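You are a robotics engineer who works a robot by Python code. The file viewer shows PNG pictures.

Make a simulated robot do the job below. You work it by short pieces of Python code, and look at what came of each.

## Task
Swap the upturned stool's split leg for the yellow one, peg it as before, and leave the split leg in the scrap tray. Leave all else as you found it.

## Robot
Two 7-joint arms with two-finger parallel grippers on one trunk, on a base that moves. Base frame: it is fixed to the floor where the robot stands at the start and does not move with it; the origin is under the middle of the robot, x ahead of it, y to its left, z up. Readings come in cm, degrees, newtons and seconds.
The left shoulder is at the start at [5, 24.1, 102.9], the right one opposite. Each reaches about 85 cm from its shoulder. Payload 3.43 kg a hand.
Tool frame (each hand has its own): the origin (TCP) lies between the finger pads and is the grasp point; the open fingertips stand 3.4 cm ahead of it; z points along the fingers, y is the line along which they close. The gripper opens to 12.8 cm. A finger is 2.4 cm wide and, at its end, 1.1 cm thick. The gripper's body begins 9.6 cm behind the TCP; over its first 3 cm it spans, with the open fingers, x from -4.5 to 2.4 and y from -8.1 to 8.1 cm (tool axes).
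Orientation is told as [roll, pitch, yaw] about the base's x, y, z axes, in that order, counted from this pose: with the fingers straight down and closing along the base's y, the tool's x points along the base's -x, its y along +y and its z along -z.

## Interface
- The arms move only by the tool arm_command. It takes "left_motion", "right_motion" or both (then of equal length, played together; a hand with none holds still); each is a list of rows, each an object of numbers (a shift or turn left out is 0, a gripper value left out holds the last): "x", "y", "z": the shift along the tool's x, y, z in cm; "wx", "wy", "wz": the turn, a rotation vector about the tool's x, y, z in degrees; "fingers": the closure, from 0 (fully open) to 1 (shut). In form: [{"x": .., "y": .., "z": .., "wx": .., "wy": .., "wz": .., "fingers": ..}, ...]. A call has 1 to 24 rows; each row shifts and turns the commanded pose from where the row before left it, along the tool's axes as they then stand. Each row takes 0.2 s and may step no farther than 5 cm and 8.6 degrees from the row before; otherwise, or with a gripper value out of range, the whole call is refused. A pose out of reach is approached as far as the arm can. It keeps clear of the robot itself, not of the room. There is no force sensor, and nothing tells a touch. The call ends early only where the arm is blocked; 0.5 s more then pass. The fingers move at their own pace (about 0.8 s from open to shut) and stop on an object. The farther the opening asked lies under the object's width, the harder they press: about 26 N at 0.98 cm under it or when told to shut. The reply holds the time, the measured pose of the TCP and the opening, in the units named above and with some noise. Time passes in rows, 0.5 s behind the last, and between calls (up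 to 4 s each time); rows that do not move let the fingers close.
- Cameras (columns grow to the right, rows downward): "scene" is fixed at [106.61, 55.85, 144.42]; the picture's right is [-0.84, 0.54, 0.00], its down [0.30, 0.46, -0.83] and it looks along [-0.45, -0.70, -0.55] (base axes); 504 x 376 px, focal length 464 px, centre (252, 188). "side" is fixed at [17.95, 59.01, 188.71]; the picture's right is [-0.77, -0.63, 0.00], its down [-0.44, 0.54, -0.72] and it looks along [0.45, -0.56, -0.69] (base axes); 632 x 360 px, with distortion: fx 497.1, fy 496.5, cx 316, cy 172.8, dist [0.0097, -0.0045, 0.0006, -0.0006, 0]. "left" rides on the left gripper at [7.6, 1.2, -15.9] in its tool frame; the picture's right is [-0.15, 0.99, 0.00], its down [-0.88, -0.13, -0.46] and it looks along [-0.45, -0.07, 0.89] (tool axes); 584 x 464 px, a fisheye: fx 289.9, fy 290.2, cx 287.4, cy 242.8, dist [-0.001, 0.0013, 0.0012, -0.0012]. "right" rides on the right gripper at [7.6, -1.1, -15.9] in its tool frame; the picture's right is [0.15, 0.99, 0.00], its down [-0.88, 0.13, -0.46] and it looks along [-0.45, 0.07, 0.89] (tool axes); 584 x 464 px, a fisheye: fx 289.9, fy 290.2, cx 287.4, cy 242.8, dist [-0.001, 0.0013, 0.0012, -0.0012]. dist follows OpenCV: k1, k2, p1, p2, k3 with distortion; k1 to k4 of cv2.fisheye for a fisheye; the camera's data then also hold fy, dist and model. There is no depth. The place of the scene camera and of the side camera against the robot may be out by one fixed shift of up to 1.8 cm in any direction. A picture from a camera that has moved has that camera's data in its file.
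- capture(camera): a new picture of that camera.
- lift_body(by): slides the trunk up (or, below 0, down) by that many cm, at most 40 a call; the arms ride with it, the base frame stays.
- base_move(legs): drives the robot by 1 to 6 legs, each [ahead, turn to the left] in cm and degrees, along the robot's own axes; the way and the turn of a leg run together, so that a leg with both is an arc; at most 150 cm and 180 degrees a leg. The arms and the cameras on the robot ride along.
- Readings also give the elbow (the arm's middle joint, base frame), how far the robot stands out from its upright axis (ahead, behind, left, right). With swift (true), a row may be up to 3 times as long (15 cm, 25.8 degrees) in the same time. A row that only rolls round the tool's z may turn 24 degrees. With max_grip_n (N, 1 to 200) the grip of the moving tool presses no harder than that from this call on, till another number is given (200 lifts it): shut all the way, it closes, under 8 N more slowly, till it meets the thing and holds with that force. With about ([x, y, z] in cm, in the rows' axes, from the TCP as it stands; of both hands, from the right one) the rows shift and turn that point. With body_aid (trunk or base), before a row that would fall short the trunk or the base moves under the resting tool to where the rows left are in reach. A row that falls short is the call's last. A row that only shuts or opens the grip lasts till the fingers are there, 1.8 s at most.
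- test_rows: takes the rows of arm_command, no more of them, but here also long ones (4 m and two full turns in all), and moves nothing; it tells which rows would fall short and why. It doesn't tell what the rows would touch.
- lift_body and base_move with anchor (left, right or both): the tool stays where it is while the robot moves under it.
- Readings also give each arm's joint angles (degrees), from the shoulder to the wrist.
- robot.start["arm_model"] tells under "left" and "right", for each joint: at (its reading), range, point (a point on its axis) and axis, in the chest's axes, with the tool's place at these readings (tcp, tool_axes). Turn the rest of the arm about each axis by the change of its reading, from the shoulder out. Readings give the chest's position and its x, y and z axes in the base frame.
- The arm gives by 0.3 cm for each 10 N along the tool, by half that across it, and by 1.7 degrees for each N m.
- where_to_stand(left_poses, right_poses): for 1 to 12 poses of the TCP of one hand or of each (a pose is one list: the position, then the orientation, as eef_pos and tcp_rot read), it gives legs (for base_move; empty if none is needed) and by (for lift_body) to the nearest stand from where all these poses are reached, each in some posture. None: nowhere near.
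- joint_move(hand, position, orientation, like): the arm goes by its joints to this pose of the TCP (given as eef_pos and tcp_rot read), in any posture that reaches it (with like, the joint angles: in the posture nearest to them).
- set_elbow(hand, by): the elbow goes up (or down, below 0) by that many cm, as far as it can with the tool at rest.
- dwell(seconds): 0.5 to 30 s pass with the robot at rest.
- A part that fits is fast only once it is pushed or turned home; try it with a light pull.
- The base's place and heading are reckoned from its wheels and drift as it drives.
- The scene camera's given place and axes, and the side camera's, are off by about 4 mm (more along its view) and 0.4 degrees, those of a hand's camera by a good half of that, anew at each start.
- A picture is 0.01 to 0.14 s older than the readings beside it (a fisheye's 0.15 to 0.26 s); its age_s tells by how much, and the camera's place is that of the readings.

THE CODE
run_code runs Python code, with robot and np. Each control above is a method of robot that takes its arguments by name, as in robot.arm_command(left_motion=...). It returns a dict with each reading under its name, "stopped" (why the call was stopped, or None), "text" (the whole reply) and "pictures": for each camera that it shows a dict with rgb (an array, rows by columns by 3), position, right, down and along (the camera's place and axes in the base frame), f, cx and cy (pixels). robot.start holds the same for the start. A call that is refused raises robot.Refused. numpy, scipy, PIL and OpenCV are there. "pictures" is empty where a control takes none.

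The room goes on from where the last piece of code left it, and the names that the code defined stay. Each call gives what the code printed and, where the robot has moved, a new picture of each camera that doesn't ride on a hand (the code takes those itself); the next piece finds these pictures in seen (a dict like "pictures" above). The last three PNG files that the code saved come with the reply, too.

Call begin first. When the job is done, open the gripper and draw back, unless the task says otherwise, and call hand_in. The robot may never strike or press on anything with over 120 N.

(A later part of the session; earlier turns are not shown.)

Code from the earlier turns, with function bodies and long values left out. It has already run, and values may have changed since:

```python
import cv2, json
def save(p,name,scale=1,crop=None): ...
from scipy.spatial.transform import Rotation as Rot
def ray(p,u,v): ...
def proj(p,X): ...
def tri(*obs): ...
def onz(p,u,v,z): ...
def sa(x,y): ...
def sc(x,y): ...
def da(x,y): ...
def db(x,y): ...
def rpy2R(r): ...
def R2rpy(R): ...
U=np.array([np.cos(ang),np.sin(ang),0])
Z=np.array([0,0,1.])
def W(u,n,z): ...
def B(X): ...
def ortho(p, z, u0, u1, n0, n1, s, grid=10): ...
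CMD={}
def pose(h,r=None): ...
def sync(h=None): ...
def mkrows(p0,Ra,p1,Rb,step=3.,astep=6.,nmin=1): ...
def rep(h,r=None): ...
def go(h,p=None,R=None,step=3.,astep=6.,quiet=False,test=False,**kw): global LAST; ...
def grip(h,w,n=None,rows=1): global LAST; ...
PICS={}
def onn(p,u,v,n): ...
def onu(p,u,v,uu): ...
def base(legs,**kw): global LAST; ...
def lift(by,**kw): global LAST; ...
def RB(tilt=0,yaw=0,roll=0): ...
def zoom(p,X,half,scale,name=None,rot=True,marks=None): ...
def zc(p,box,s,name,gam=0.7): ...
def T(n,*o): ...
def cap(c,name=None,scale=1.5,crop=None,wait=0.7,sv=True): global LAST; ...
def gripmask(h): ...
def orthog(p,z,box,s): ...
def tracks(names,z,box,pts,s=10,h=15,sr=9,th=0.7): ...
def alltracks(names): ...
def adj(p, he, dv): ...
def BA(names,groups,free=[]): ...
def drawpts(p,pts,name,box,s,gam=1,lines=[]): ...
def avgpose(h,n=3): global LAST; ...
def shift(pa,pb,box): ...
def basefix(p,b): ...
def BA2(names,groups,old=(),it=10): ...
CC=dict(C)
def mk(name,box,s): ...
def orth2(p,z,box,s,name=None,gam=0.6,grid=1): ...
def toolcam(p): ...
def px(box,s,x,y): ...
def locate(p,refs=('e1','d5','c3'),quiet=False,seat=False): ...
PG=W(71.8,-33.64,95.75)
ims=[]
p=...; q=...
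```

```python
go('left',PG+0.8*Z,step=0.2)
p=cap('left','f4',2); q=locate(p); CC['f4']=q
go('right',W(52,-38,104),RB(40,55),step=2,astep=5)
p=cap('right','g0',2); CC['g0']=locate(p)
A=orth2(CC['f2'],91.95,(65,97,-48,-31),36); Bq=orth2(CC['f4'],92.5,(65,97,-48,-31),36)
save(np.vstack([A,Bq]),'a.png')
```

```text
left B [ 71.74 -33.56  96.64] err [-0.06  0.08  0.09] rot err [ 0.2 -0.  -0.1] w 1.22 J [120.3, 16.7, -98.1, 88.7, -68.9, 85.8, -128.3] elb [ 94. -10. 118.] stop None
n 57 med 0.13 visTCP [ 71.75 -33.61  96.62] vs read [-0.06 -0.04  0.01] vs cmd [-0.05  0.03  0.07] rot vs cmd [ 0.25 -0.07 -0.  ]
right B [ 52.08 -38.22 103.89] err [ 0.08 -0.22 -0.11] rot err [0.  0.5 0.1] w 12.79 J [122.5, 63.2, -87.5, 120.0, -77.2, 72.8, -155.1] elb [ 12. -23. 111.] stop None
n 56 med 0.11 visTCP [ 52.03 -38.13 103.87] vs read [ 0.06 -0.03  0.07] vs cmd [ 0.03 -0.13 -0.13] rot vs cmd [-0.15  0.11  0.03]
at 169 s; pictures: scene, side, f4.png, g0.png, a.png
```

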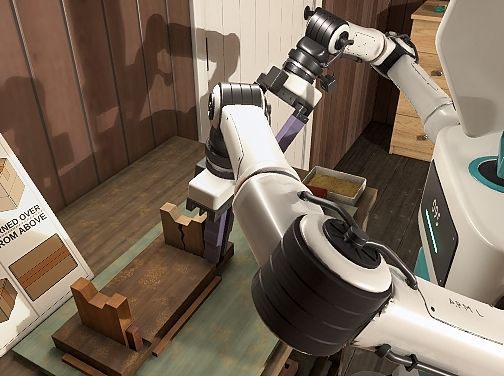

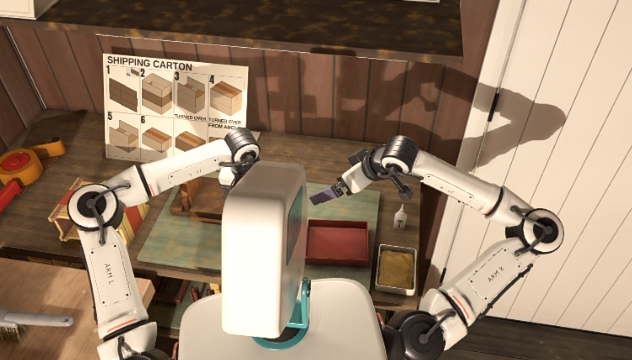

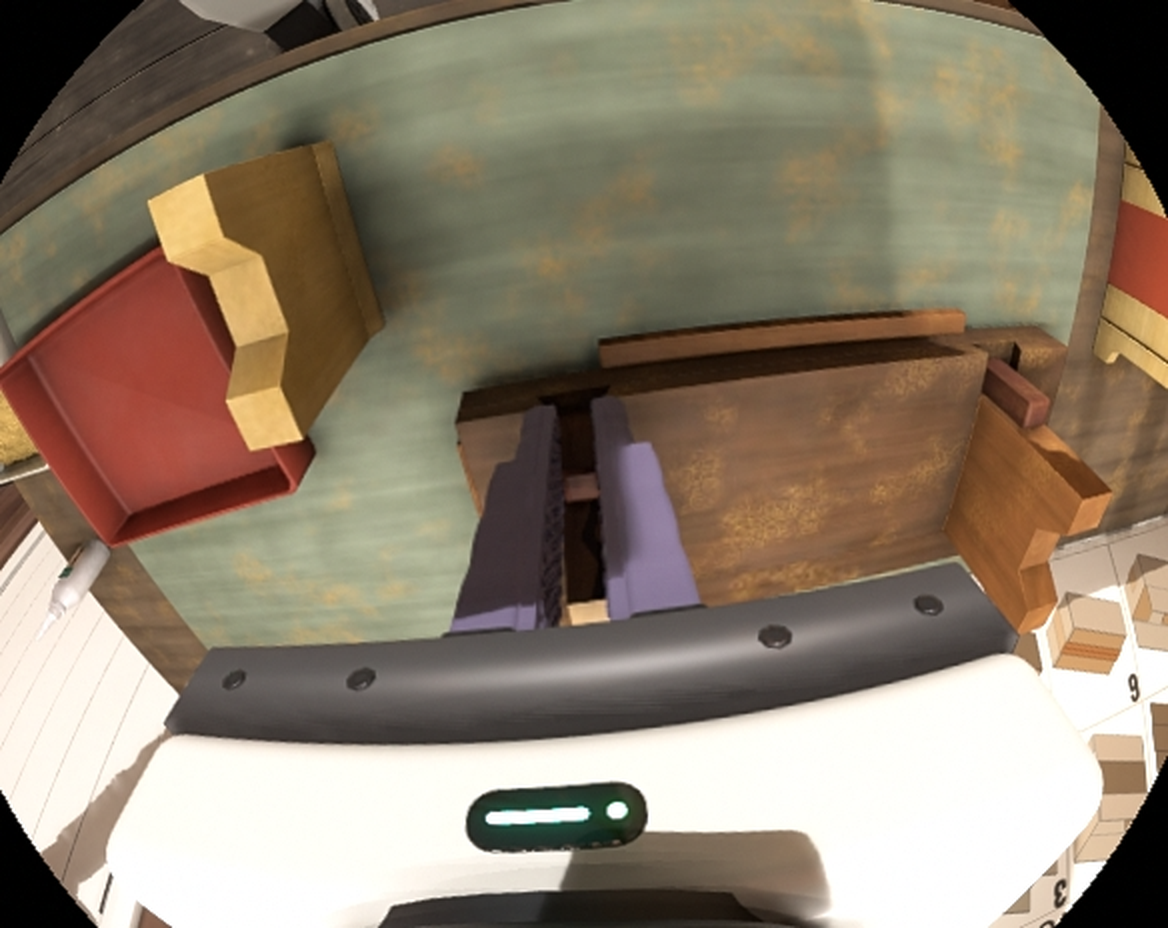

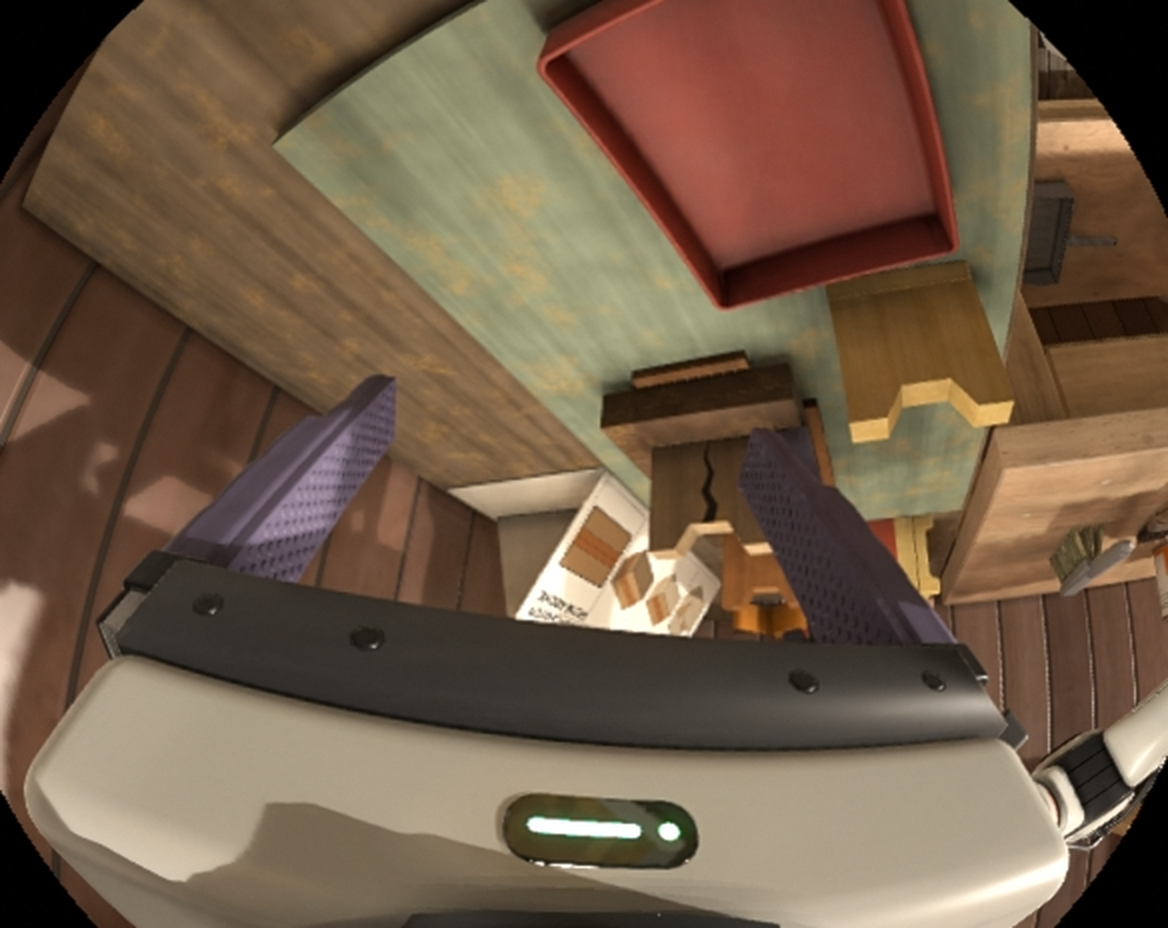

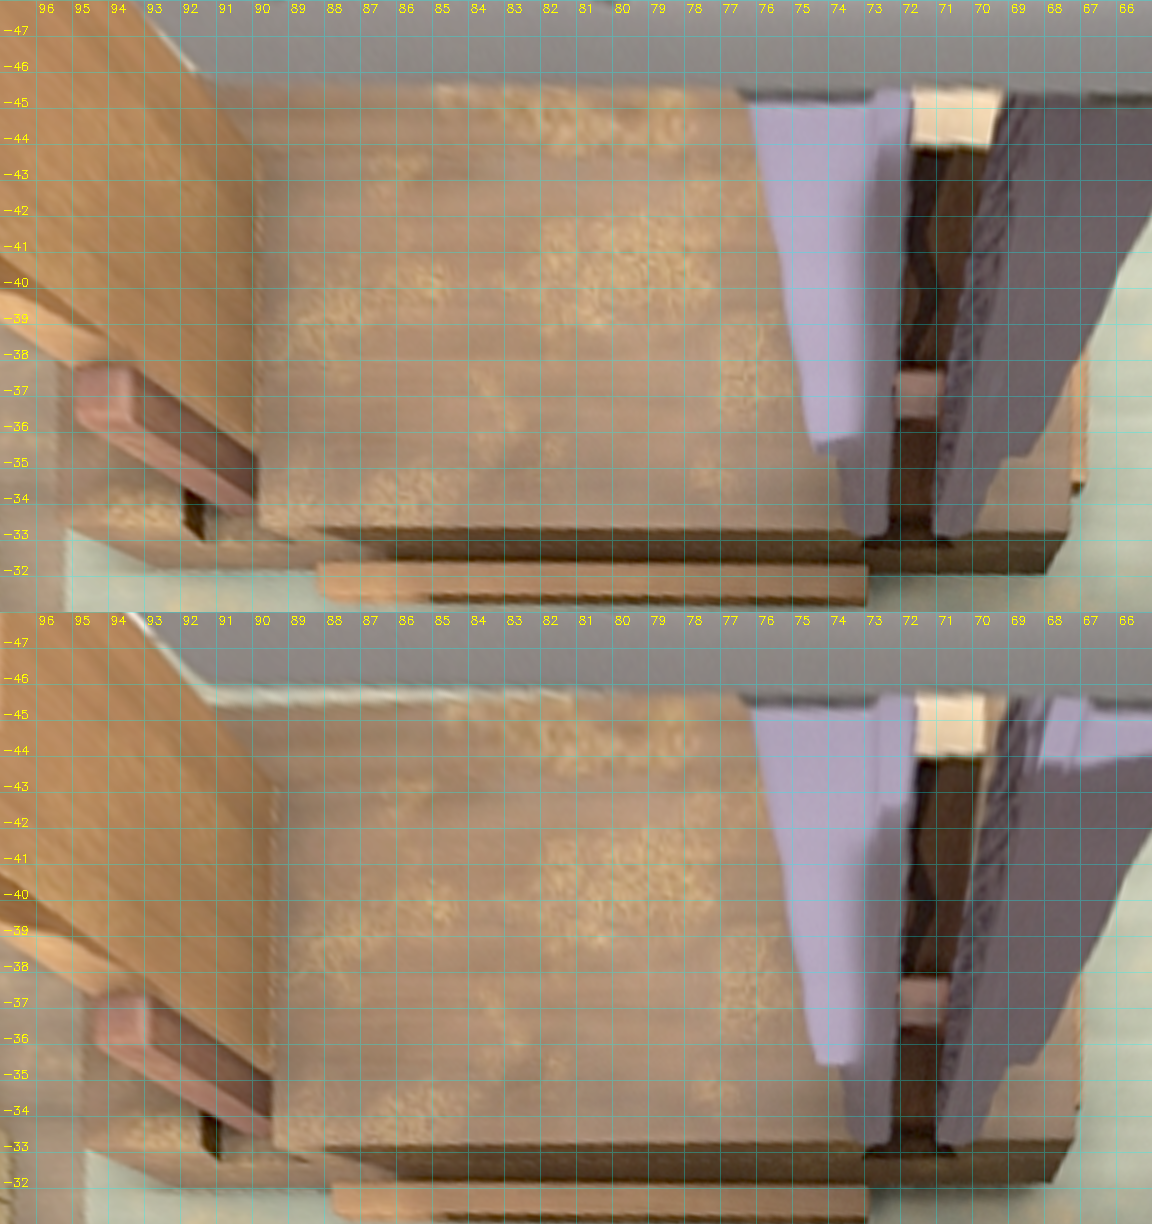

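```python
go('left',PG+0.95*Z,step=0.2,quiet=True)
go('left',PG+0.85*Z+0.25*U,step=0.1,quiet=True)
go('left',PG+0.45*Z+0.25*U,step=0.1)
p=cap('left','f5',sv=False); q=locate(p)
if q['vtcp'][0][2]<96.4:
    go('left',PG,step=0.1)
    p=cap('left','f5',sv=False); q=locate(p)
CC['f5']=q
A=orth2(CC['f2'],91.95,(65,97,-48,-31),36); Bq=orth2(CC['f5'],91.95,(65,97,-48,-31),36)
save(np.vstack([A,Bq]),'a.png')
p=cap('right','g1',sv=False)
save(np.hstack([zc(PICS['g0'],(290,160,430,290),5,None),zc(p,(290,160,430,290),5,None)]),'b.png')
```

```text
left B [ 71.88 -33.65  96.24] err [-0.17 -0.01  0.04] rot err [ 0.1  0.2 -0. ] w 1.22 J [120.7, 17.2, -98.9, 89.3, -68.6, 84.8, -128.5] elb [ 94. -10. 118.] stop None
n 55 med 0.1 visTCP [ 71.93 -33.58  96.31] vs read [0.05 0.07 0.07] vs cmd [-0.12  0.06  0.11] rot vs cmd [-0.02  0.1  -0.09]
left B [ 71.74 -33.48  95.93] err [-0.06  0.16  0.18] rot err [-0.  -0.3  0. ] w 1.22 J [120.4, 16.7, -99.2, 89.5, -69.0, 84.6, -127.8] elb [ 94. -10. 118.] stop None
n 54 med 0.09 visTCP [ 71.78 -33.57  95.93] vs read [ 0.05 -0.08  0.  ] vs cmd [-0.02  0.07  0.18] rot vs cmd [-0.05 -0.25  0.1 ]
at 175 s; pictures: scene, side, a.png, b.png
```

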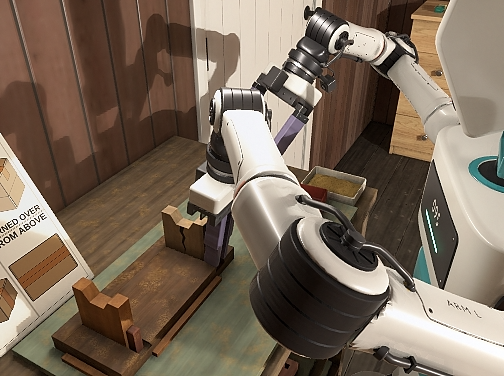

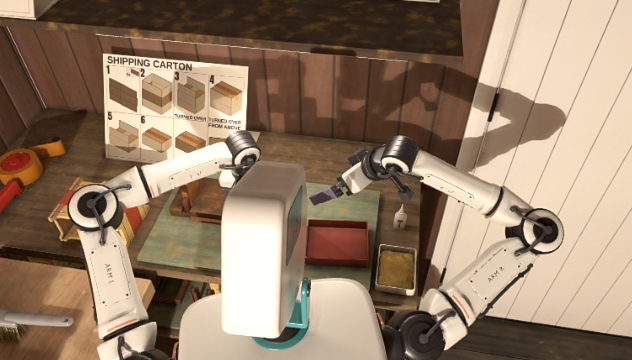

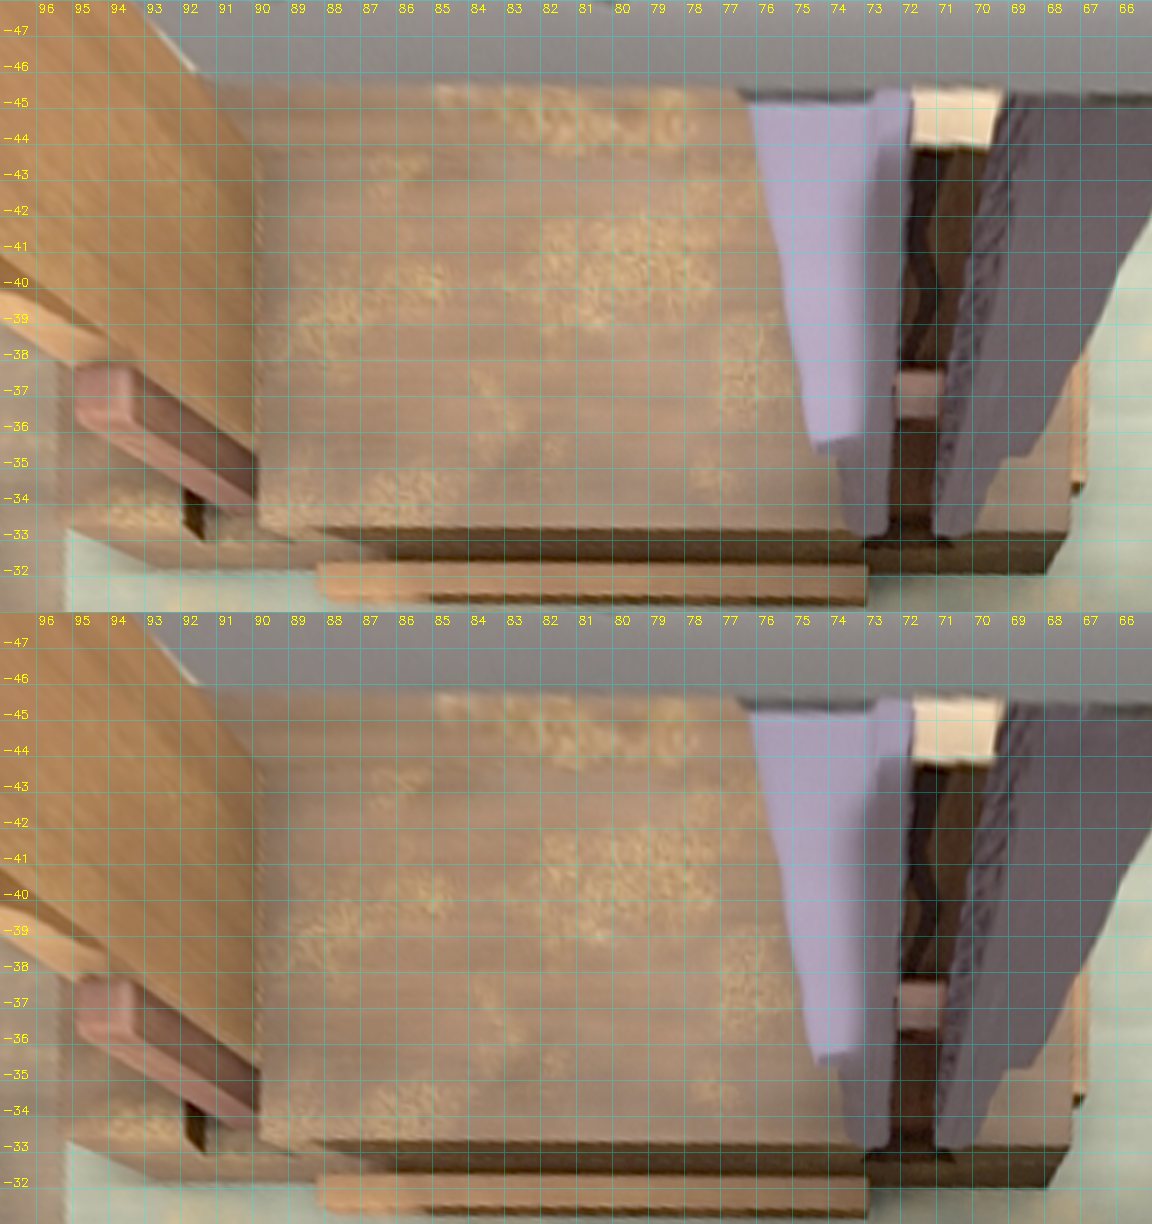

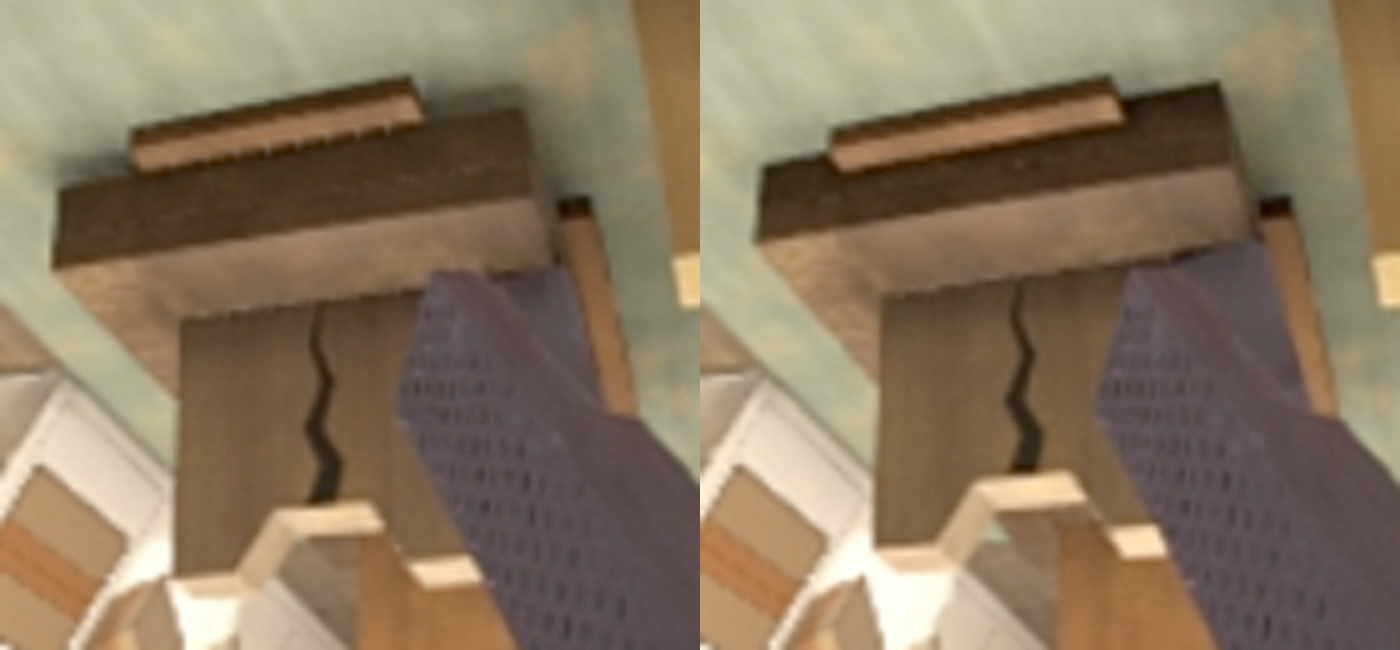

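```python
go('left',PG+0.1*Z,step=0.1)
def presspose(c,tilt,yaw,flip=0):
    R=RB(tilt,yaw); tcp=c-R@np.array([1.25,0,3.25])
    return tcp,R@Rot.from_euler('z',flip,degrees=True).as_matrix()
for n_,tilt,yaw,fl in [(-39,55,90,0),(-39,55,80,0),(-40,55,75,0),(-39,55,90,179),(-39,55,90,-179),(-39,50,95,179),(-39,50,95,-179)]:
    t_,R_=presspose(W(68.5,n_,91.9),tilt,yaw,fl)
    p0,Ra=CMD['right']; Rm=RB(50,60)
    rows=mkrows(p0,Ra,p0,Rm,1e3,1e3,2)
    if fl: rows+=mkrows(p0,Rm,p0,Rm@Rot.from_euler('z',fl,degrees=True).as_matrix(),1e3,1e3,6); Rm=Rm@Rot.from_euler('z',fl,degrees=True).as_matrix()
    rows+=mkrows(p0,Rm,t_,R_,1e3,1e3,10)
    print(n_,tilt,yaw,fl,B(t_),robot.test_rows(right_motion=rows)['text'])
```

```text
left B [ 71.73 -33.48  95.93] err [-0.07  0.16  0.08] rot err [-0.  -0.2  0. ] w 1.22 J [120.5, 16.7, -99.2, 89.6, -69.0, 84.6, -127.9] elb [ 94. -10. 118.] stop None
-39 55 90 0 [ 66.55 -39.    94.79] right hand would fall short: row 7, 8, 9, 10, 11, 12 (row 7: joint 7 at its end (1 is at the shoulder); short by 1.4 cm and 3.0 degrees; another posture of the arm reaches the last pose; with body_aid the robot looks for a place from which the rows are in reach)
-39 55 80 0 [ 66.58 -38.66  94.79] right hand would fall short: row 11, 12 (row 11: joint 7 at its end (1 is at the shoulder); short by 1.0 cm and 2.0 degrees; another posture of the arm reaches the last pose; with body_aid the robot looks for a place from which the rows are in reach)
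-40 55 75 0 [ 66.62 -39.5   94.79] every row is in reach
-39 55 90 179 [ 66.55 -39.    94.79] every row is in reach
-39 55 90 -179 [ 66.55 -39.    94.79] right hand would fall short: row 3, 4, 5, 6, 7, 8, 9, 10, 11, 12, 13, 14, 15, 16, 17, 18 (row 3: joint 7 at its end (1 is at the shoulder); short by 0.0 cm and 18.0 degrees; another posture of the arm reaches the last pose; with body_aid the robot looks for a place from which the rows are in reach)
-39 50 95 179 [ 66.82 -39.15  94.95] every row is in reach
-39 50 95 -179 [ 66.82 -39.15  94.95] right hand would fall short: row 3, 4, 5, 6, 7, 8, 9, 10, 11, 12, 13, 14, 15, 16, 17, 18 (row 3: joint 7 at its end (1 is at the shoulder); short by 0.0 cm and 18.0 degrees; another posture of the arm reaches the last pose; with body_aid the robot looks for a place from which the rows are in reach)
at 175 s; pictures: scene, side
```

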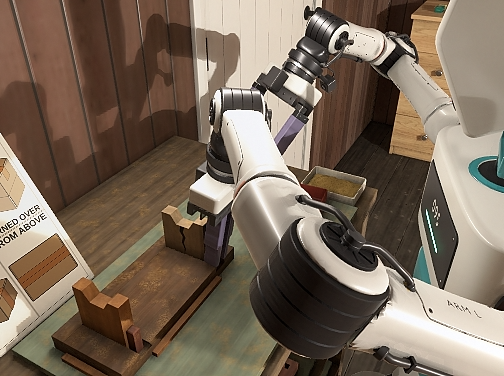

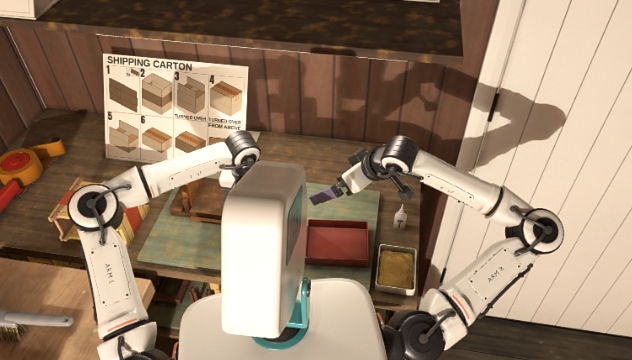

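```python
grip('right',0,n=15)
Rm=RB(50,60)
go('right',W(52,-40,105),Rm,quiet=True)
go('right',None,Rm@Rot.from_euler('z',90,degrees=True).as_matrix(),astep=8,quiet=True)
go('right',None,Rm@Rot.from_euler('z',180,degrees=True).as_matrix(),astep=8)
TP,RPr=presspose(W(68.4,-39.5,91.95),55,90,180)
go('right',TP+W(-8,0,5),RPr,step=2,astep=5)
p=cap('right','g2',1.5)
go('right',TP+W(-2,0,1.5),RPr,step=1)
p=cap('right','g3',1.5); 
save(cap('scene'),'a.png',4,(130,90,330,300))
```

```text
right B [ 52.03 -38.1  103.81] err [ 0.03 -0.1  -0.19] rot err [-0.1  0.3  0. ] w 0.72 J [122.2, 63.2, -87.2, 120.1, -77.5, 73.0, -154.8] elb [ 12. -23. 111.] stop None
right B [ 52.15 -40.2  104.83] err [ 0.15 -0.2  -0.17] rot err [0.3 0.  0.1] w 0.0 J [125.5, 69.3, -94.6, 119.8, -74.9, 59.4, 13.8] elb [ 10. -21. 110.] stop None
right B [ 58.48 -39.58  99.71] err [ 0.03 -0.08 -0.13] rot err [-0.  -0.1 -0.1] w 0.0 J [105.9, 62.1, -90.0, 107.4, -52.3, 51.9, -32.0] elb [ 13. -25. 107.] stop None
right B [ 64.59 -39.61  96.27] err [ 0.14 -0.11 -0.07] rot err [-0.  -0.1 -0.1] w 0.0 J [103.1, 53.1, -94.1, 106.3, -58.2, 42.6, -27.7] elb [ 17. -28. 108.] stop None
at 193 s; pictures: scene, side, g2.png, g3.png, a.png
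```

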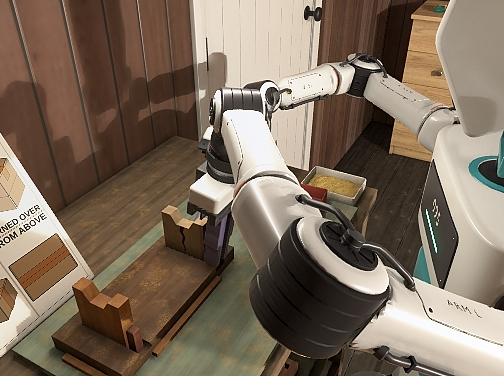

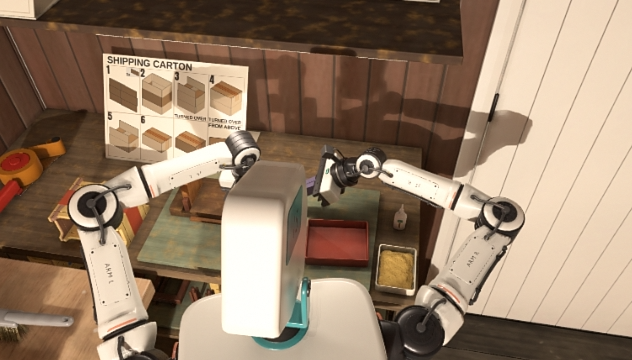

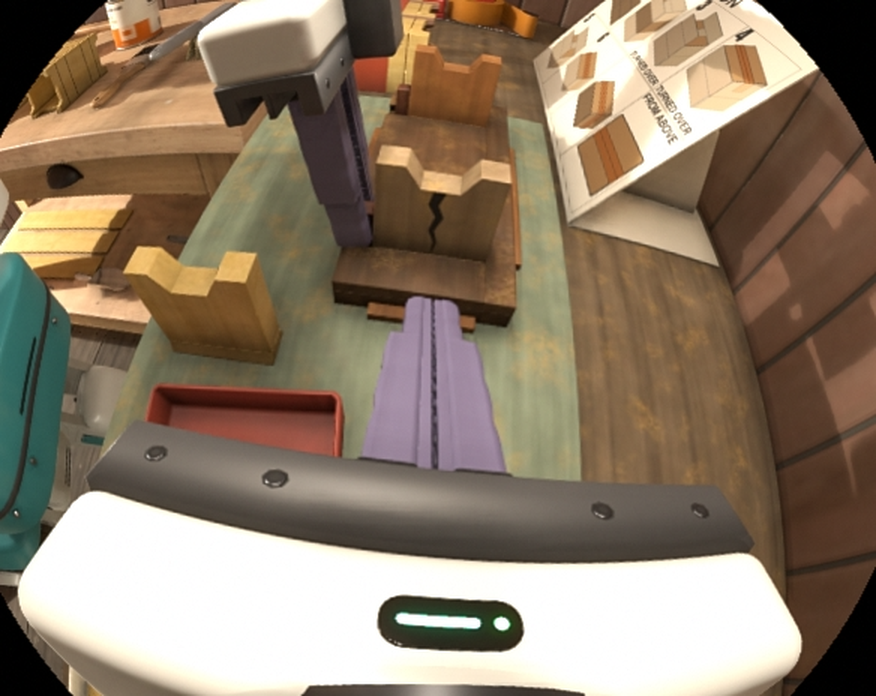

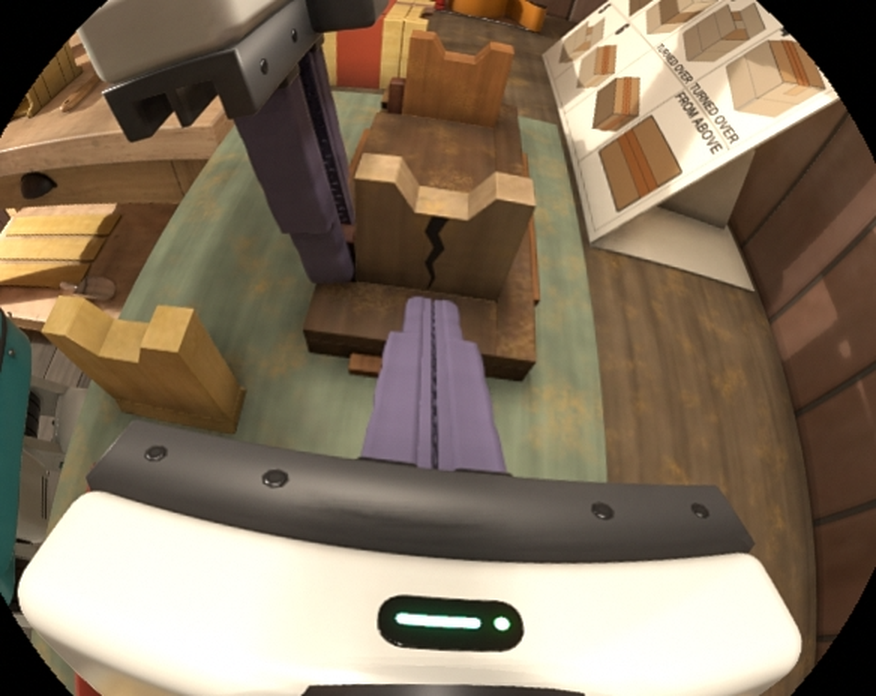

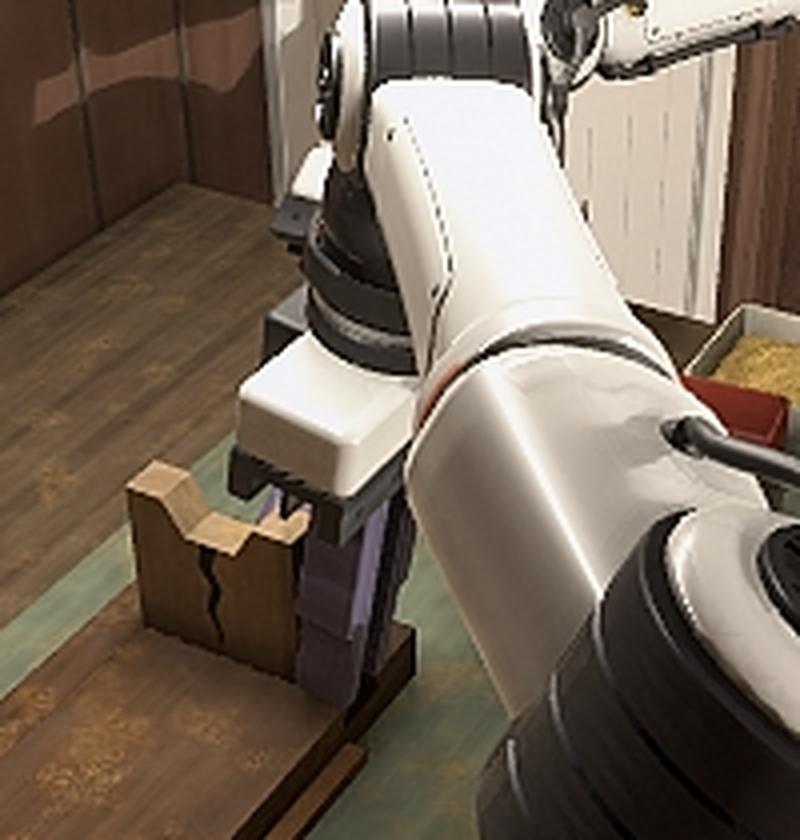

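```python
go('right',TP+W(-0.1,0,0.7),step=0.7)
for dz in (0.3,0.0,-0.2,-0.4):
    go('right',TP+W(-0.1,0,dz),step=0.15,quiet=True); p=cap('right','g4',1.5,sv=False); rep('right')
    if pose('right')[0][2]-CMD['right'][0][2]>0.25: break
save(p,'a.png',1.5)
```

```text
right B [ 66.37 -39.62  95.3 ] err [ 0.01 -0.12 -0.24] rot err [ 0.1 -0.  -0. ] w 0.0 J [102.3, 50.1, -94.9, 105.2, -60.0, 40.5, -26.1] elb [ 19. -29. 107.] stop None
right B [ 66.45 -39.58  95.03] err [ 0.09 -0.08 -0.11] rot err [-0.  -0.1 -0.1] w 0.0 J [101.9, 50.2, -95.0, 105.5, -60.3, 40.0, -26.2] elb [ 19. -29. 107.] stop None
right B [ 66.24 -39.65  95.  ] err [-0.12 -0.15  0.16] rot err [-0.1 -0.4 -0.2] w 0.0 J [101.6, 50.3, -94.9, 105.5, -60.3, 39.5, -26.4] elb [ 19. -29. 107.] stop None
right B [ 66.26 -39.67  94.99] err [-0.09 -0.17  0.35] rot err [-0.2 -0.8 -0.2] w 0.0 J [101.4, 50.4, -94.8, 105.6, -60.4, 39.2, -26.5] elb [ 19. -29. 107.] stop None
at 199 s; pictures: scene, side, a.png
```

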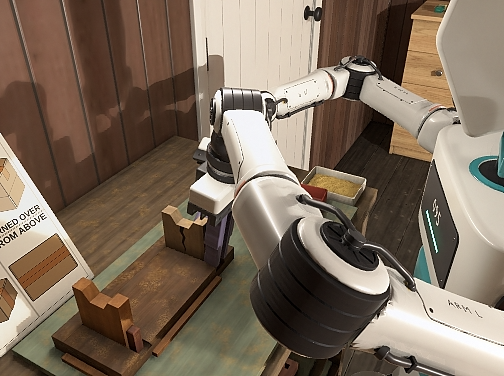

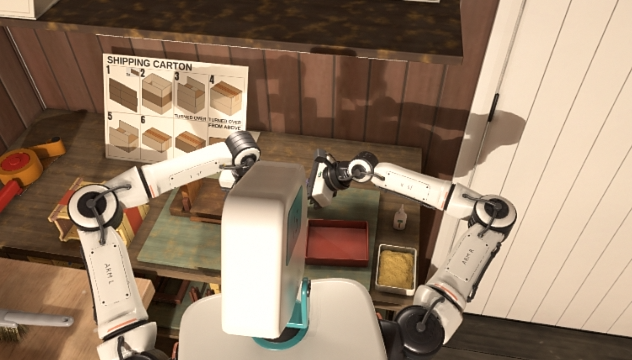

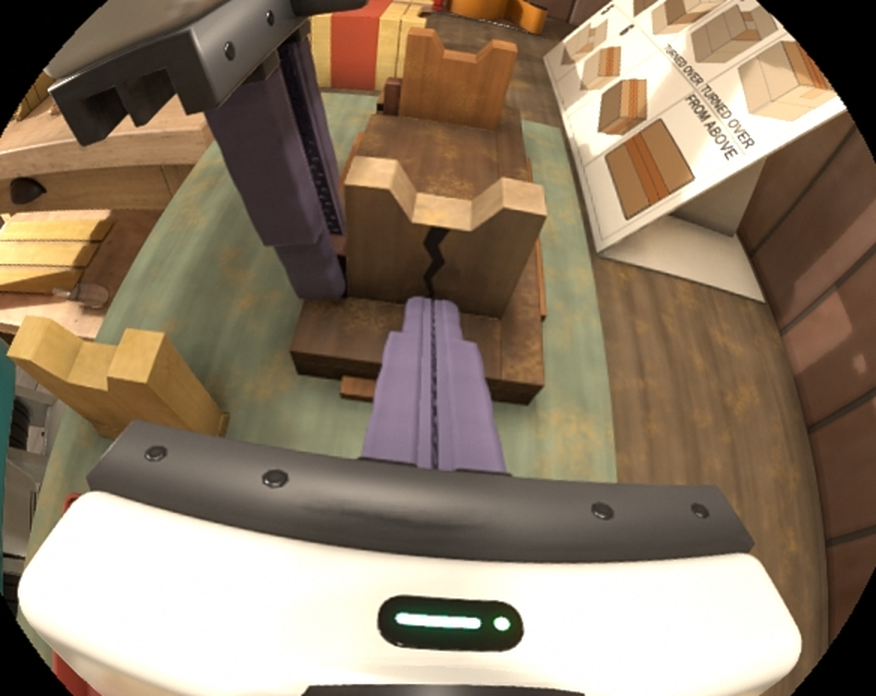

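```python
ims=[];ims2=[]
pr0=PICS['g4']
for dz in (0.4,0.7,1.0):
    go('left',PG+dz*Z,step=0.1,quiet=True); p=cap('left','f6',sv=False); rep('left'); q=locate(p)
    pr=cap('right',wait=0); print('  right z',pose('right')[0][2],'leg vs hand',shift(pr0,pr,(235,110,360,190)),'sign',shift(pr0,pr,(390,60,480,150)))
    ims.append(zc(p,(250,150,330,270),5,None,0.55)); ims2.append(zc(pr,(180,140,260,260),5,None,0.55))
    if q['vtcp'][0][2]-CMD['left'][0][2]<-0.5: print('resists'); break
save(np.hstack(ims),'a.png');save(np.hstack(ims2),'b.png')
```

```text
left B [ 71.82 -33.47  96.05] err [ 0.02  0.17 -0.1 ] rot err [ 0.1 -0.1 -0.1] w 1.22 J [120.3, 16.8, -99.1, 89.3, -68.9, 84.8, -128.2] elb [ 95. -10. 118.] stop None
n 55 med 0.09 visTCP [ 71.79 -33.6   95.98] vs read [-0.03 -0.13 -0.07] vs cmd [-0.01  0.04 -0.17] rot vs cmd [ 0.24 -0.14 -0.01]
  right z 95.03 leg vs hand [ 0.36 -0.01] sign [-0.32  0.13]
left B [ 71.72 -33.58  96.34] err [-0.08  0.06 -0.11] rot err [ 0.2 -0.1  0. ] w 1.22 J [120.5, 16.7, -98.9, 88.8, -68.6, 85.1, -128.4] elb [ 94.  -9. 118.] stop None
n 55 med 0.08 visTCP [ 71.8  -33.64  96.29] vs read [ 0.08 -0.06 -0.05] vs cmd [-0.    0.   -0.16] rot vs cmd [ 0.31 -0.11  0.03]
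  right z 95.06 leg vs hand [3.29 0.42] sign [-1.66  1.38]
left B [ 71.86 -33.48  96.59] err [ 0.06  0.16 -0.16] rot err [ 0.1 -0.1  0. ] w 1.22 J [120.7, 16.6, -98.7, 88.8, -68.6, 85.4, -128.4] elb [ 94. -10. 118.] stop None
n 57 med 0.1 visTCP [ 71.79 -33.62  96.58] vs read [-0.07 -0.15 -0.01] vs cmd [-0.01  0.02 -0.17] rot vs cmd [ 0.04 -0.19  0.06]
  right z 95.25 leg vs hand [5.39 0.82] sign [-2.62  2.33]
at 203 s; pictures: scene, side, a.png, b.png
```

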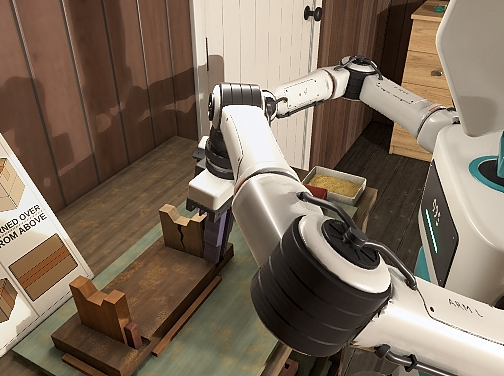

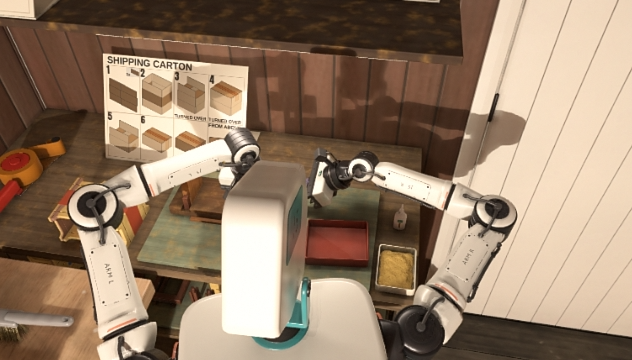

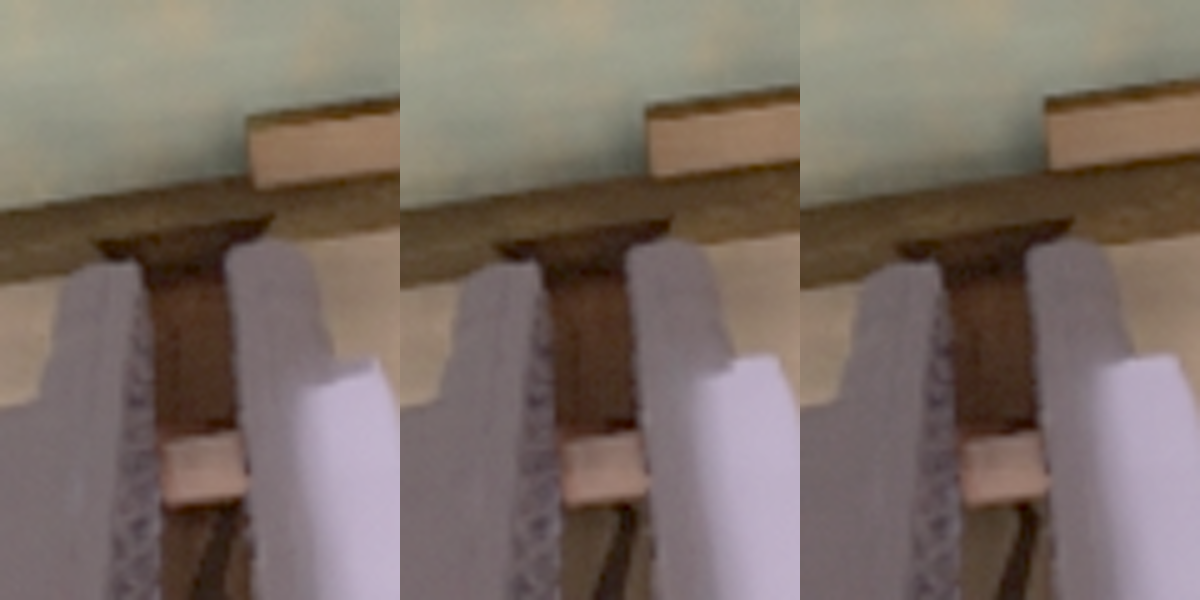

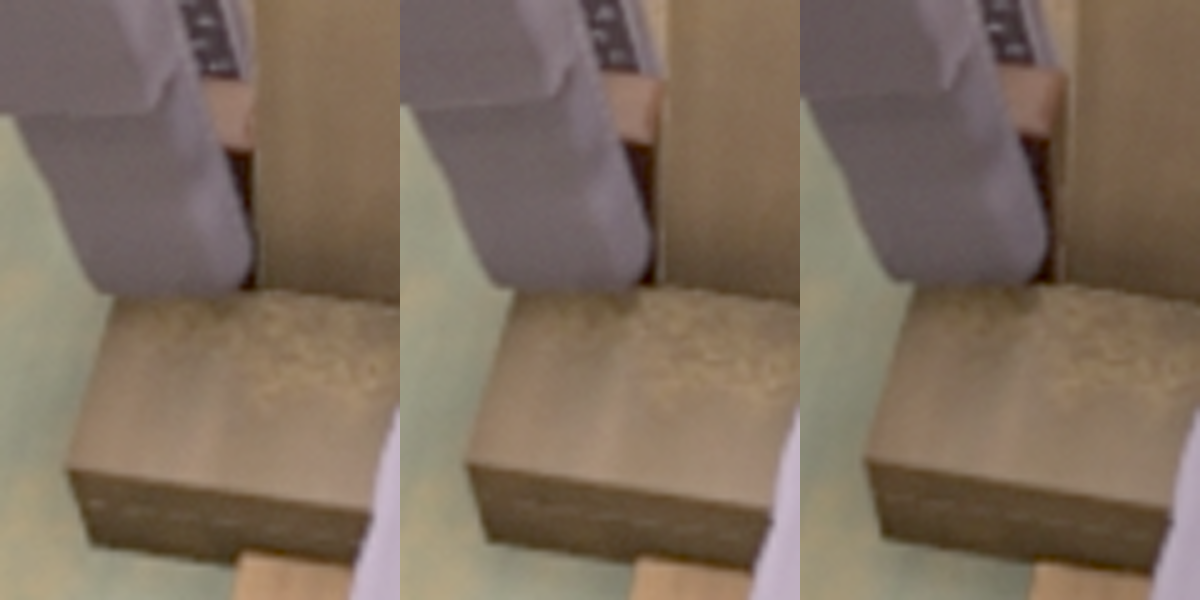

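```python
sA=cap('scene'); prA=cap('right',wait=0); avgpose('left',2); avgpose('right',2)
go('left',PG+0.15*Z,step=0.1); p=cap('left','f7',sv=False); q=locate(p); CC['f7']=q
sB=cap('scene'); prB=cap('right',wait=0); avgpose('right',2)
def ana(p1,p2,box,s):
    g=lambda p: cv2.cvtColor(zc(p,box,s,None,0.6),cv2.COLOR_RGB2GRAY)
    return np.dstack([g(p1),g(p2),g(p2)])
save(ana(sA,sB,(40,190,250,376),5),'a.png')
save(ana(prA,prB,(170,0,400,290),4),'b.png')
save(ana(PICS['f6'],PICS['f7'],(200,130,570,330),3),'c.png')
```

```text
left avg [ 71.86 -33.47  96.6 ] err [ 0.06  0.17 -0.15] rot [ 0.1  -0.15  0.03] w 1.22
right avg [ 66.41 -39.77  95.23] err [ 0.05 -0.27  0.59] rot [-0.23 -1.2  -0.33] w 0.0
left B [ 71.8  -33.5   96.15] err [0.   0.14 0.25] rot err [-0.2 -0.2  0. ] w 1.22 J [120.4, 16.9, -98.9, 89.6, -69.2, 84.7, -127.8] elb [ 95. -10. 118.] stop None
n 56 med 0.11 visTCP [ 71.78 -33.55  96.13] vs read [-0.01 -0.05 -0.02] vs cmd [-0.02  0.09  0.23] rot vs cmd [-0.2  -0.18  0.06]
right avg [ 66.4  -39.58  94.89] err [ 0.04 -0.08  0.25] rot [-0.23 -0.8  -0.23] w 0.0
at 210 s; pictures: scene, side, a.png, b.png, c.png
```

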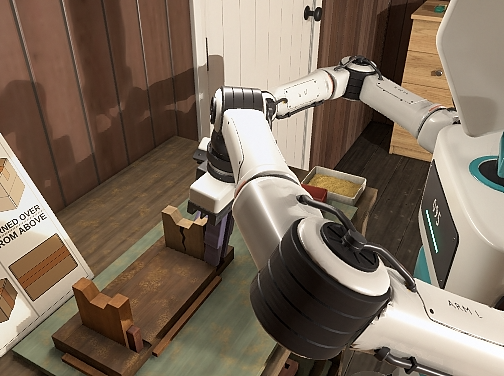

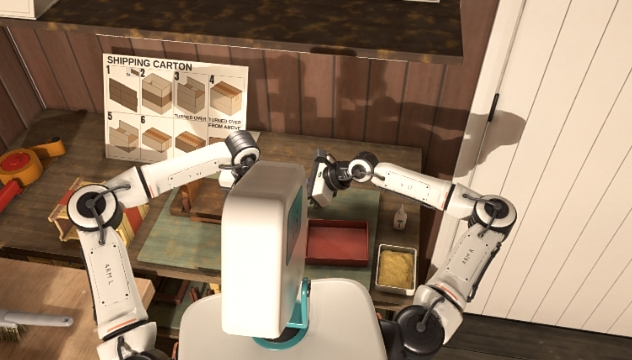

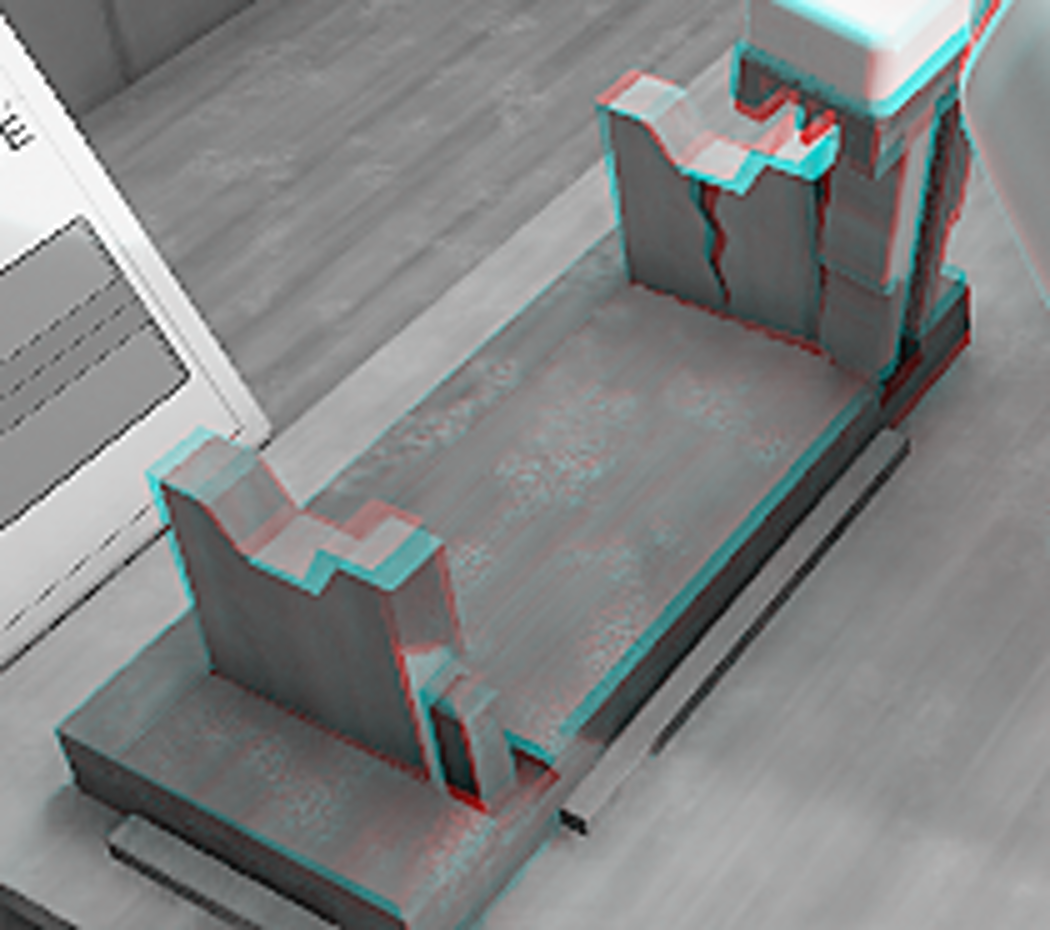

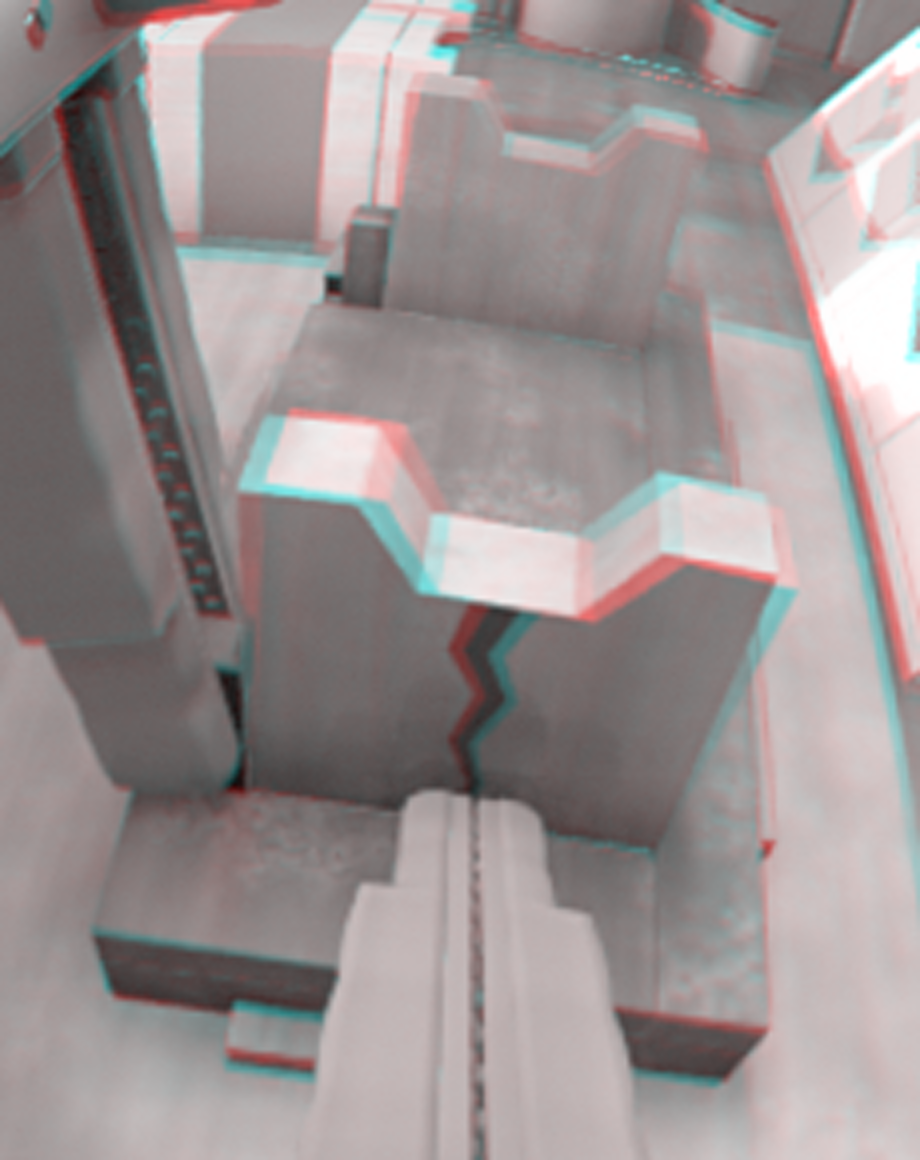

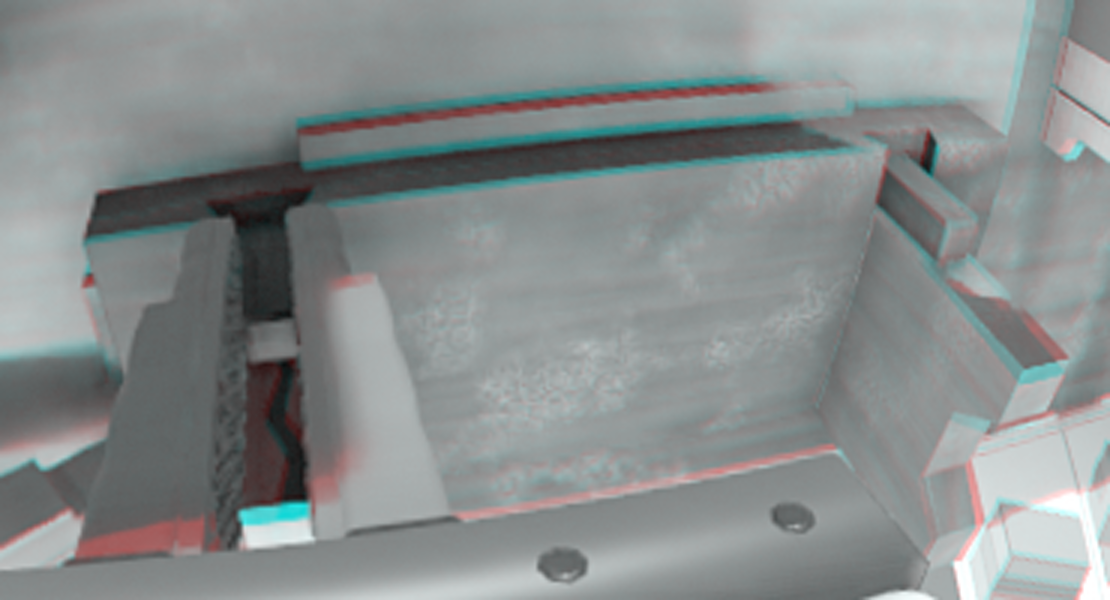

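```python
go('left',PG+0.3*Z,step=0.1,quiet=True)
go('right',TP+W(-0.1,0,0.7),step=0.3,quiet=True)
TP2=TP+W(0.2,2.4,0)
go('right',TP2+0.7*Z,step=0.6)
p=cap('right','g5',1.5)
go('right',TP2-0.55*Z,step=0.15); p=cap('right','g6',1.5); rep('right'); rep('left')
```

```text
right B [ 66.56 -37.2   95.28] err [-0.09 -0.1  -0.26] rot err [ 0.1 -0.  -0.1] w 0.0 J [105.7, 50.6, -97.9, 110.4, -62.2, 37.4, -20.8] elb [ 19. -29. 108.] stop None
right B [ 66.78 -37.28  94.97] err [ 0.12 -0.18  0.68] rot err [-0.4 -1.1 -0.2] w 0.0 J [104.5, 51.0, -97.8, 110.7, -62.8, 35.9, -21.7] elb [ 19. -29. 108.] stop None
right B [ 66.77 -37.3   94.96] err [ 0.11 -0.2   0.67] rot err [-0.4 -1.2 -0.1] w 0.0 J [104.4, 51.1, -97.7, 110.7, -62.7, 35.9, -21.8] elb [ 18. -29. 108.] stop None
left B [ 71.79 -33.48  96.15] err [-0.01  0.16  0.1 ] rot err [-0.3 -0.3  0. ] w 1.22 J [120.5, 16.9, -98.8, 89.5, -69.1, 84.9, -127.9] elb [ 95. -10. 118.] stop None
at 217 s; pictures: scene, side, g5.png, g6.png
```

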